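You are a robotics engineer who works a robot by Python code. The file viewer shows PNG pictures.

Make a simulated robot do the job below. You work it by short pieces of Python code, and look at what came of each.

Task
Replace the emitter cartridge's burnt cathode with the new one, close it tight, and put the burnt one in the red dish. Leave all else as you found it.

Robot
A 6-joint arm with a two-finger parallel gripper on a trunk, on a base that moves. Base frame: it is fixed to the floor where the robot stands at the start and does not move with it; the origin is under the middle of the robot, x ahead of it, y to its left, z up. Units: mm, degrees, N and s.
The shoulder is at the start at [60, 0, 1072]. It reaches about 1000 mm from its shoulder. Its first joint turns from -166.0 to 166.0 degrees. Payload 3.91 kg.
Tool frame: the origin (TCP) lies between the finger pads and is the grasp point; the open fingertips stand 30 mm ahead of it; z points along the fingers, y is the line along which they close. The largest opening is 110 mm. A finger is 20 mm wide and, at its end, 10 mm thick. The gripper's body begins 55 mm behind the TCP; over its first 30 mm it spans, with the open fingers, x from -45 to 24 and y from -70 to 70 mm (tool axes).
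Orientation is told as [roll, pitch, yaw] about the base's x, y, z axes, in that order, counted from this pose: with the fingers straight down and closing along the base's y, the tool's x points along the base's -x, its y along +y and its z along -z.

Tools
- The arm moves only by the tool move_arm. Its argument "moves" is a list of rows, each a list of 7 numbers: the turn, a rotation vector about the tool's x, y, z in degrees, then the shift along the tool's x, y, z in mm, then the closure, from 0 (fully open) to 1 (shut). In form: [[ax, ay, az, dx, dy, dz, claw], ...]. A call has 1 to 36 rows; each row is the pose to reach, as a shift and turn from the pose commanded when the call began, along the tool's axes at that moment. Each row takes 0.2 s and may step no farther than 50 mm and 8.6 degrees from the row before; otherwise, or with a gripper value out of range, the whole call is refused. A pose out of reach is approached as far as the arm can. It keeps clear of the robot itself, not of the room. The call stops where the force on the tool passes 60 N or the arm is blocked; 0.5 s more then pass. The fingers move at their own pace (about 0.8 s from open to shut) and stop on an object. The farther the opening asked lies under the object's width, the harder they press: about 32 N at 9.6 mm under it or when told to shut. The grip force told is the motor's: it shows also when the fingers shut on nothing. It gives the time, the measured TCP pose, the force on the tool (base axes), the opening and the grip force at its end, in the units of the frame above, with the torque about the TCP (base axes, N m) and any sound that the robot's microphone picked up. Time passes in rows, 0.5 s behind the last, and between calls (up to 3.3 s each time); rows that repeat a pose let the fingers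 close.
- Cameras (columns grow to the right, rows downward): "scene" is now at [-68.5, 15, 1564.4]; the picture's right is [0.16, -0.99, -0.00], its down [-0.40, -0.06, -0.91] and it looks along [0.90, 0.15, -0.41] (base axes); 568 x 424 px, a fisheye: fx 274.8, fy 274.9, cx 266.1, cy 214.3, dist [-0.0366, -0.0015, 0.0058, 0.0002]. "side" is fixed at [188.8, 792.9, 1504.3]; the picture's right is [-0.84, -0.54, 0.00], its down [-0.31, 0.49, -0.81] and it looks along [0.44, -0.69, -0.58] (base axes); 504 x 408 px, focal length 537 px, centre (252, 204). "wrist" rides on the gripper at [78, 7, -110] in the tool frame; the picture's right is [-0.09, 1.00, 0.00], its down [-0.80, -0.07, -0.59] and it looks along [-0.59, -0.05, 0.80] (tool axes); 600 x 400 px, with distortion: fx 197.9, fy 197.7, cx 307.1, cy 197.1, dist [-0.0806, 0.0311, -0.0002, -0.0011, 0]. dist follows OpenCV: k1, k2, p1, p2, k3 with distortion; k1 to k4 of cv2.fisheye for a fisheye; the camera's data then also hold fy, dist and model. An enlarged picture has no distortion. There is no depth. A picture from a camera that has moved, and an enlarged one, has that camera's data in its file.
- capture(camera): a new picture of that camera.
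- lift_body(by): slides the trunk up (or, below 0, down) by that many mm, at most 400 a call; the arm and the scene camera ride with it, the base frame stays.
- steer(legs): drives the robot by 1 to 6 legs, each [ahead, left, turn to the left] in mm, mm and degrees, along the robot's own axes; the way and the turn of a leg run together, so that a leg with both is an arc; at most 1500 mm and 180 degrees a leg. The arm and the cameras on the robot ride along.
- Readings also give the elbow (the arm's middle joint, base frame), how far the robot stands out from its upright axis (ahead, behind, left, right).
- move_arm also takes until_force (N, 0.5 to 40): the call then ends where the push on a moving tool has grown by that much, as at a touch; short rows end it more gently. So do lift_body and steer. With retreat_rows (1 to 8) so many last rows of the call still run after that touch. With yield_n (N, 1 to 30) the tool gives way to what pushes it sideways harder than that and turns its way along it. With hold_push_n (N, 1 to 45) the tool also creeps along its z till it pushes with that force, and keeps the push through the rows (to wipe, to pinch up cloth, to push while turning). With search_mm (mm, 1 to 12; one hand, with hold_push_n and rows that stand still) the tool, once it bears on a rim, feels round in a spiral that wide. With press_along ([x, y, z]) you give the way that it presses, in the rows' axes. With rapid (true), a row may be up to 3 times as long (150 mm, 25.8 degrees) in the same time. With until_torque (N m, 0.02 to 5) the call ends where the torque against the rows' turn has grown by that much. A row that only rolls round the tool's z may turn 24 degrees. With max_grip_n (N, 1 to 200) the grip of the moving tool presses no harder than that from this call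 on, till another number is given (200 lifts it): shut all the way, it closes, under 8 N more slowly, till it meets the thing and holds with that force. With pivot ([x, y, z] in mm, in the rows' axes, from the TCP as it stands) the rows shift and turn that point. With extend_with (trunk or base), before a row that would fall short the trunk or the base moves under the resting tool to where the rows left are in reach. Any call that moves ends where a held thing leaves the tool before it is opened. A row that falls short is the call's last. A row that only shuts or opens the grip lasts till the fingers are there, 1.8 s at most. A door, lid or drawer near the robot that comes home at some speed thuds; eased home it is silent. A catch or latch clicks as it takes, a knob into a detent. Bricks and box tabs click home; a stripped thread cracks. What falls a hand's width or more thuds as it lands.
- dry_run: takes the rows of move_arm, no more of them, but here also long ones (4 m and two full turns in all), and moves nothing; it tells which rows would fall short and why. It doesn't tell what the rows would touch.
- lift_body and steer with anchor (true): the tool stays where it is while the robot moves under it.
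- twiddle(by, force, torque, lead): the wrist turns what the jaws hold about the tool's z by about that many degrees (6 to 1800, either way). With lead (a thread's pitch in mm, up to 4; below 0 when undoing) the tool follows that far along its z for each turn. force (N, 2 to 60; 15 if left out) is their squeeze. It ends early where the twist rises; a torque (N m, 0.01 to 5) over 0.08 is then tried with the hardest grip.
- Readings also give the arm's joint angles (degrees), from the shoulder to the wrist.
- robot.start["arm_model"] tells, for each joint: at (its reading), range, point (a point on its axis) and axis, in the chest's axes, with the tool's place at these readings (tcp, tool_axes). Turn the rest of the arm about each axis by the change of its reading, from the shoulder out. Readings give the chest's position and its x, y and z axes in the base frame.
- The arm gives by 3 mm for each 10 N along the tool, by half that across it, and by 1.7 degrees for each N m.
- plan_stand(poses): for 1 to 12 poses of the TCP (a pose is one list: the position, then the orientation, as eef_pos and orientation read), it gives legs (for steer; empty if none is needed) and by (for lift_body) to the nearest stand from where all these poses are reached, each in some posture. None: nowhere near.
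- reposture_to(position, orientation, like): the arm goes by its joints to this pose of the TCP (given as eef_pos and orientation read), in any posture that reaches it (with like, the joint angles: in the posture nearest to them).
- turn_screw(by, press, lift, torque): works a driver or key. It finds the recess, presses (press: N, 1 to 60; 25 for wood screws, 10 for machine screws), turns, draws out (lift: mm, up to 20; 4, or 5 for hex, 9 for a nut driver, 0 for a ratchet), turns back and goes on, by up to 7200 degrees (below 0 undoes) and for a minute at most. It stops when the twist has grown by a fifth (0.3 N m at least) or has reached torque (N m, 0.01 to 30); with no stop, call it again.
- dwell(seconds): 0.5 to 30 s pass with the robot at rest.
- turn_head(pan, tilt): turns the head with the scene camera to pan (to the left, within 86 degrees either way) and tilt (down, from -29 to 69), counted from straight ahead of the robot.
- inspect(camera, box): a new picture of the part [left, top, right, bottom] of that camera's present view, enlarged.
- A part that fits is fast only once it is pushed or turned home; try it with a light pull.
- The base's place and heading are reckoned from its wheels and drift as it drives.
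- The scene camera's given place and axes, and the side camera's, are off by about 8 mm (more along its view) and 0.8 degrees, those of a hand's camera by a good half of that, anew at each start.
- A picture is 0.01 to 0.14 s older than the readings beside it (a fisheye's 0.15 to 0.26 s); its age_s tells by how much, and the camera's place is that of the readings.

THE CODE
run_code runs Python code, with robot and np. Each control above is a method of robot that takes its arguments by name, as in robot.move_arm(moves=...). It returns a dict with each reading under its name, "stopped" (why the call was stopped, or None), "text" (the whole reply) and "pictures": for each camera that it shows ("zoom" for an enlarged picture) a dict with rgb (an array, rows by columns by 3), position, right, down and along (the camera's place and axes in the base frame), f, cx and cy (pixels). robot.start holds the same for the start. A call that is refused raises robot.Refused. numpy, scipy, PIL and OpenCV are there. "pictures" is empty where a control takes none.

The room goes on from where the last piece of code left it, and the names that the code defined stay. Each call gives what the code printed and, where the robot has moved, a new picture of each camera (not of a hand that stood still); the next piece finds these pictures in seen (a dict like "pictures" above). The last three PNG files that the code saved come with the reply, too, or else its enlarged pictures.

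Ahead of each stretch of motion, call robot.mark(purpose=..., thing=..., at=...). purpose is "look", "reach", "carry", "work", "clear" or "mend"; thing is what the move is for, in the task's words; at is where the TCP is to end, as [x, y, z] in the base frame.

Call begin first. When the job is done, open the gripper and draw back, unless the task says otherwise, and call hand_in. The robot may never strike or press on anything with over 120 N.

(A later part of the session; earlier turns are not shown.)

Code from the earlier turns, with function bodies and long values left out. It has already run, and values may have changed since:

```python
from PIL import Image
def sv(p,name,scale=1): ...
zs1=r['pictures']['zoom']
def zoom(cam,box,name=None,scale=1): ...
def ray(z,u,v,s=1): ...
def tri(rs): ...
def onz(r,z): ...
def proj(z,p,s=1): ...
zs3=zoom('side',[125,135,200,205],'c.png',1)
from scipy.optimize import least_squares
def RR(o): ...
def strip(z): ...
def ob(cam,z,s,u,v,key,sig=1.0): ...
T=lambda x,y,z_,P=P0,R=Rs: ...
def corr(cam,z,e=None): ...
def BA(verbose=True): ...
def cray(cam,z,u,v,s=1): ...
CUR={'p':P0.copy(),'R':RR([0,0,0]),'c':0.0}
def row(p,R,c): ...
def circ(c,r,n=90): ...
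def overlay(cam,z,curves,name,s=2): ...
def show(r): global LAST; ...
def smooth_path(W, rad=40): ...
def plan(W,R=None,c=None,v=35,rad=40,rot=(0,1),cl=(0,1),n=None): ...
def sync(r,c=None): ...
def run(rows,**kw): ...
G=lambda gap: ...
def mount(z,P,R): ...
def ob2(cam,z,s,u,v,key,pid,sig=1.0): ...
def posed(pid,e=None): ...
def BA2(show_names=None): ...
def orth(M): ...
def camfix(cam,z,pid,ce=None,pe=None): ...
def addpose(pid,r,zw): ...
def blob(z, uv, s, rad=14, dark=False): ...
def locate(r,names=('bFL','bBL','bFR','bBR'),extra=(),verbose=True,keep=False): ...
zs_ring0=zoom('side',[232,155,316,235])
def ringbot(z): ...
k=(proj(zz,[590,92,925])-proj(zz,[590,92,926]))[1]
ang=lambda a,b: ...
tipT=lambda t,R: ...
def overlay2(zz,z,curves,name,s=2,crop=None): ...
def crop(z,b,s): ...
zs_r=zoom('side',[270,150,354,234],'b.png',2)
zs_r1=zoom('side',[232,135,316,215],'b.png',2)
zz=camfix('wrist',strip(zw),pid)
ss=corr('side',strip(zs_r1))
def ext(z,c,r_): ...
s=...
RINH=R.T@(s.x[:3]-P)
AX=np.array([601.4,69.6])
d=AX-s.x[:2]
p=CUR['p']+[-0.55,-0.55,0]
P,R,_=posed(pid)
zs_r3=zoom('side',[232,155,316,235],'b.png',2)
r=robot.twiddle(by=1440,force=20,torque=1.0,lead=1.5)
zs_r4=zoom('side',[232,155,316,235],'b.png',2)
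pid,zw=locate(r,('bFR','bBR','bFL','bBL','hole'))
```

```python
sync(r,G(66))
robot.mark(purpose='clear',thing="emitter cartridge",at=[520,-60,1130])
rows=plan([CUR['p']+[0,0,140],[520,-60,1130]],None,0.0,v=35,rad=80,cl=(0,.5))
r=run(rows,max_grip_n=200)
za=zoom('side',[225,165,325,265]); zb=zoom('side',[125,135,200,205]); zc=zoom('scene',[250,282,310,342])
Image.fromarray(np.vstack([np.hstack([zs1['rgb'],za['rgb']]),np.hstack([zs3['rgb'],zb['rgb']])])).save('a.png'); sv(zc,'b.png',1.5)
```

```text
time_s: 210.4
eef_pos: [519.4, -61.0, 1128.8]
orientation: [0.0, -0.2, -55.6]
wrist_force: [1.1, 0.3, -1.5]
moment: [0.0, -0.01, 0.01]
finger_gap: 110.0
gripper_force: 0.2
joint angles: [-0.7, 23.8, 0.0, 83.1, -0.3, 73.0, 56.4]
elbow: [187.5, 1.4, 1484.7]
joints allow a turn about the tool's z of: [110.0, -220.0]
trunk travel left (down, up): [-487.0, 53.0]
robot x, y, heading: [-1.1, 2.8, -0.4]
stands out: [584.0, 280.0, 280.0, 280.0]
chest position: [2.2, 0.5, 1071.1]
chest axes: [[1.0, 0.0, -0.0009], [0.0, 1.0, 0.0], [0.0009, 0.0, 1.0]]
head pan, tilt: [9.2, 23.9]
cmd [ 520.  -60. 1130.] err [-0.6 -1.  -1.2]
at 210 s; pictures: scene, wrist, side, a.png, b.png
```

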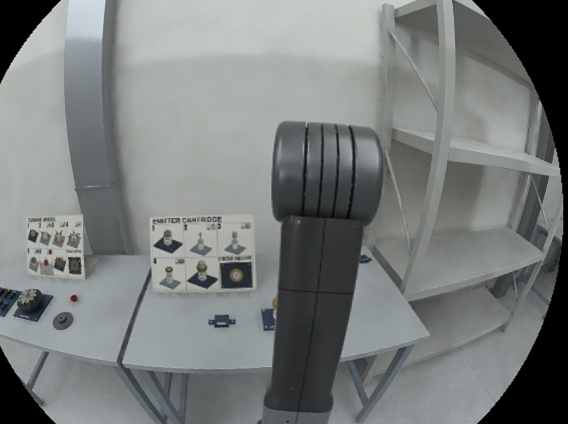

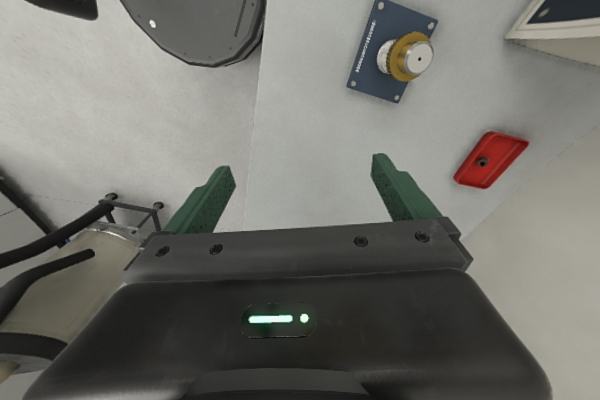

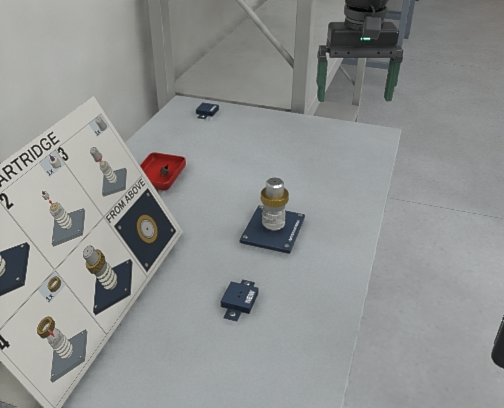

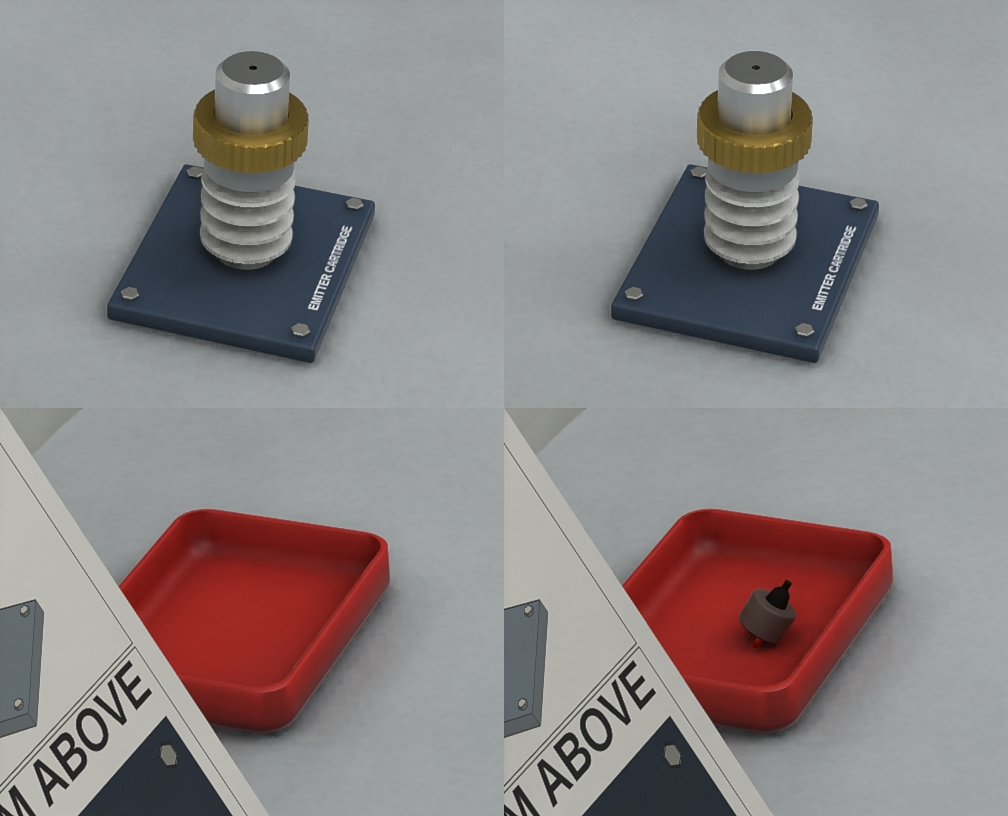

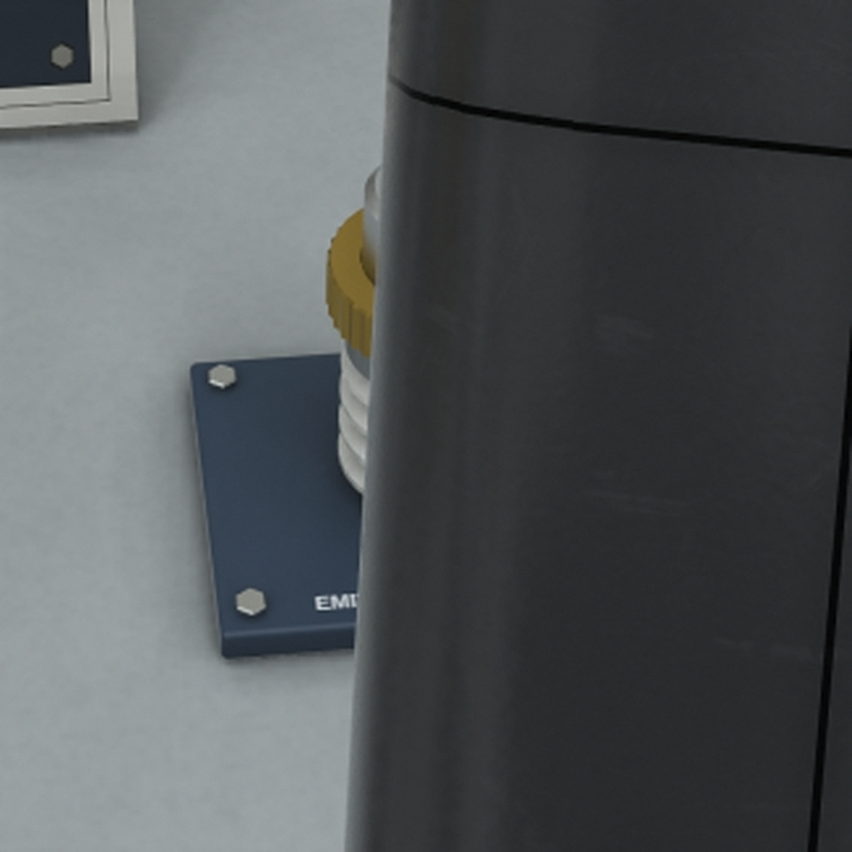

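Request:
hand_in()

```text
Handed in.
```

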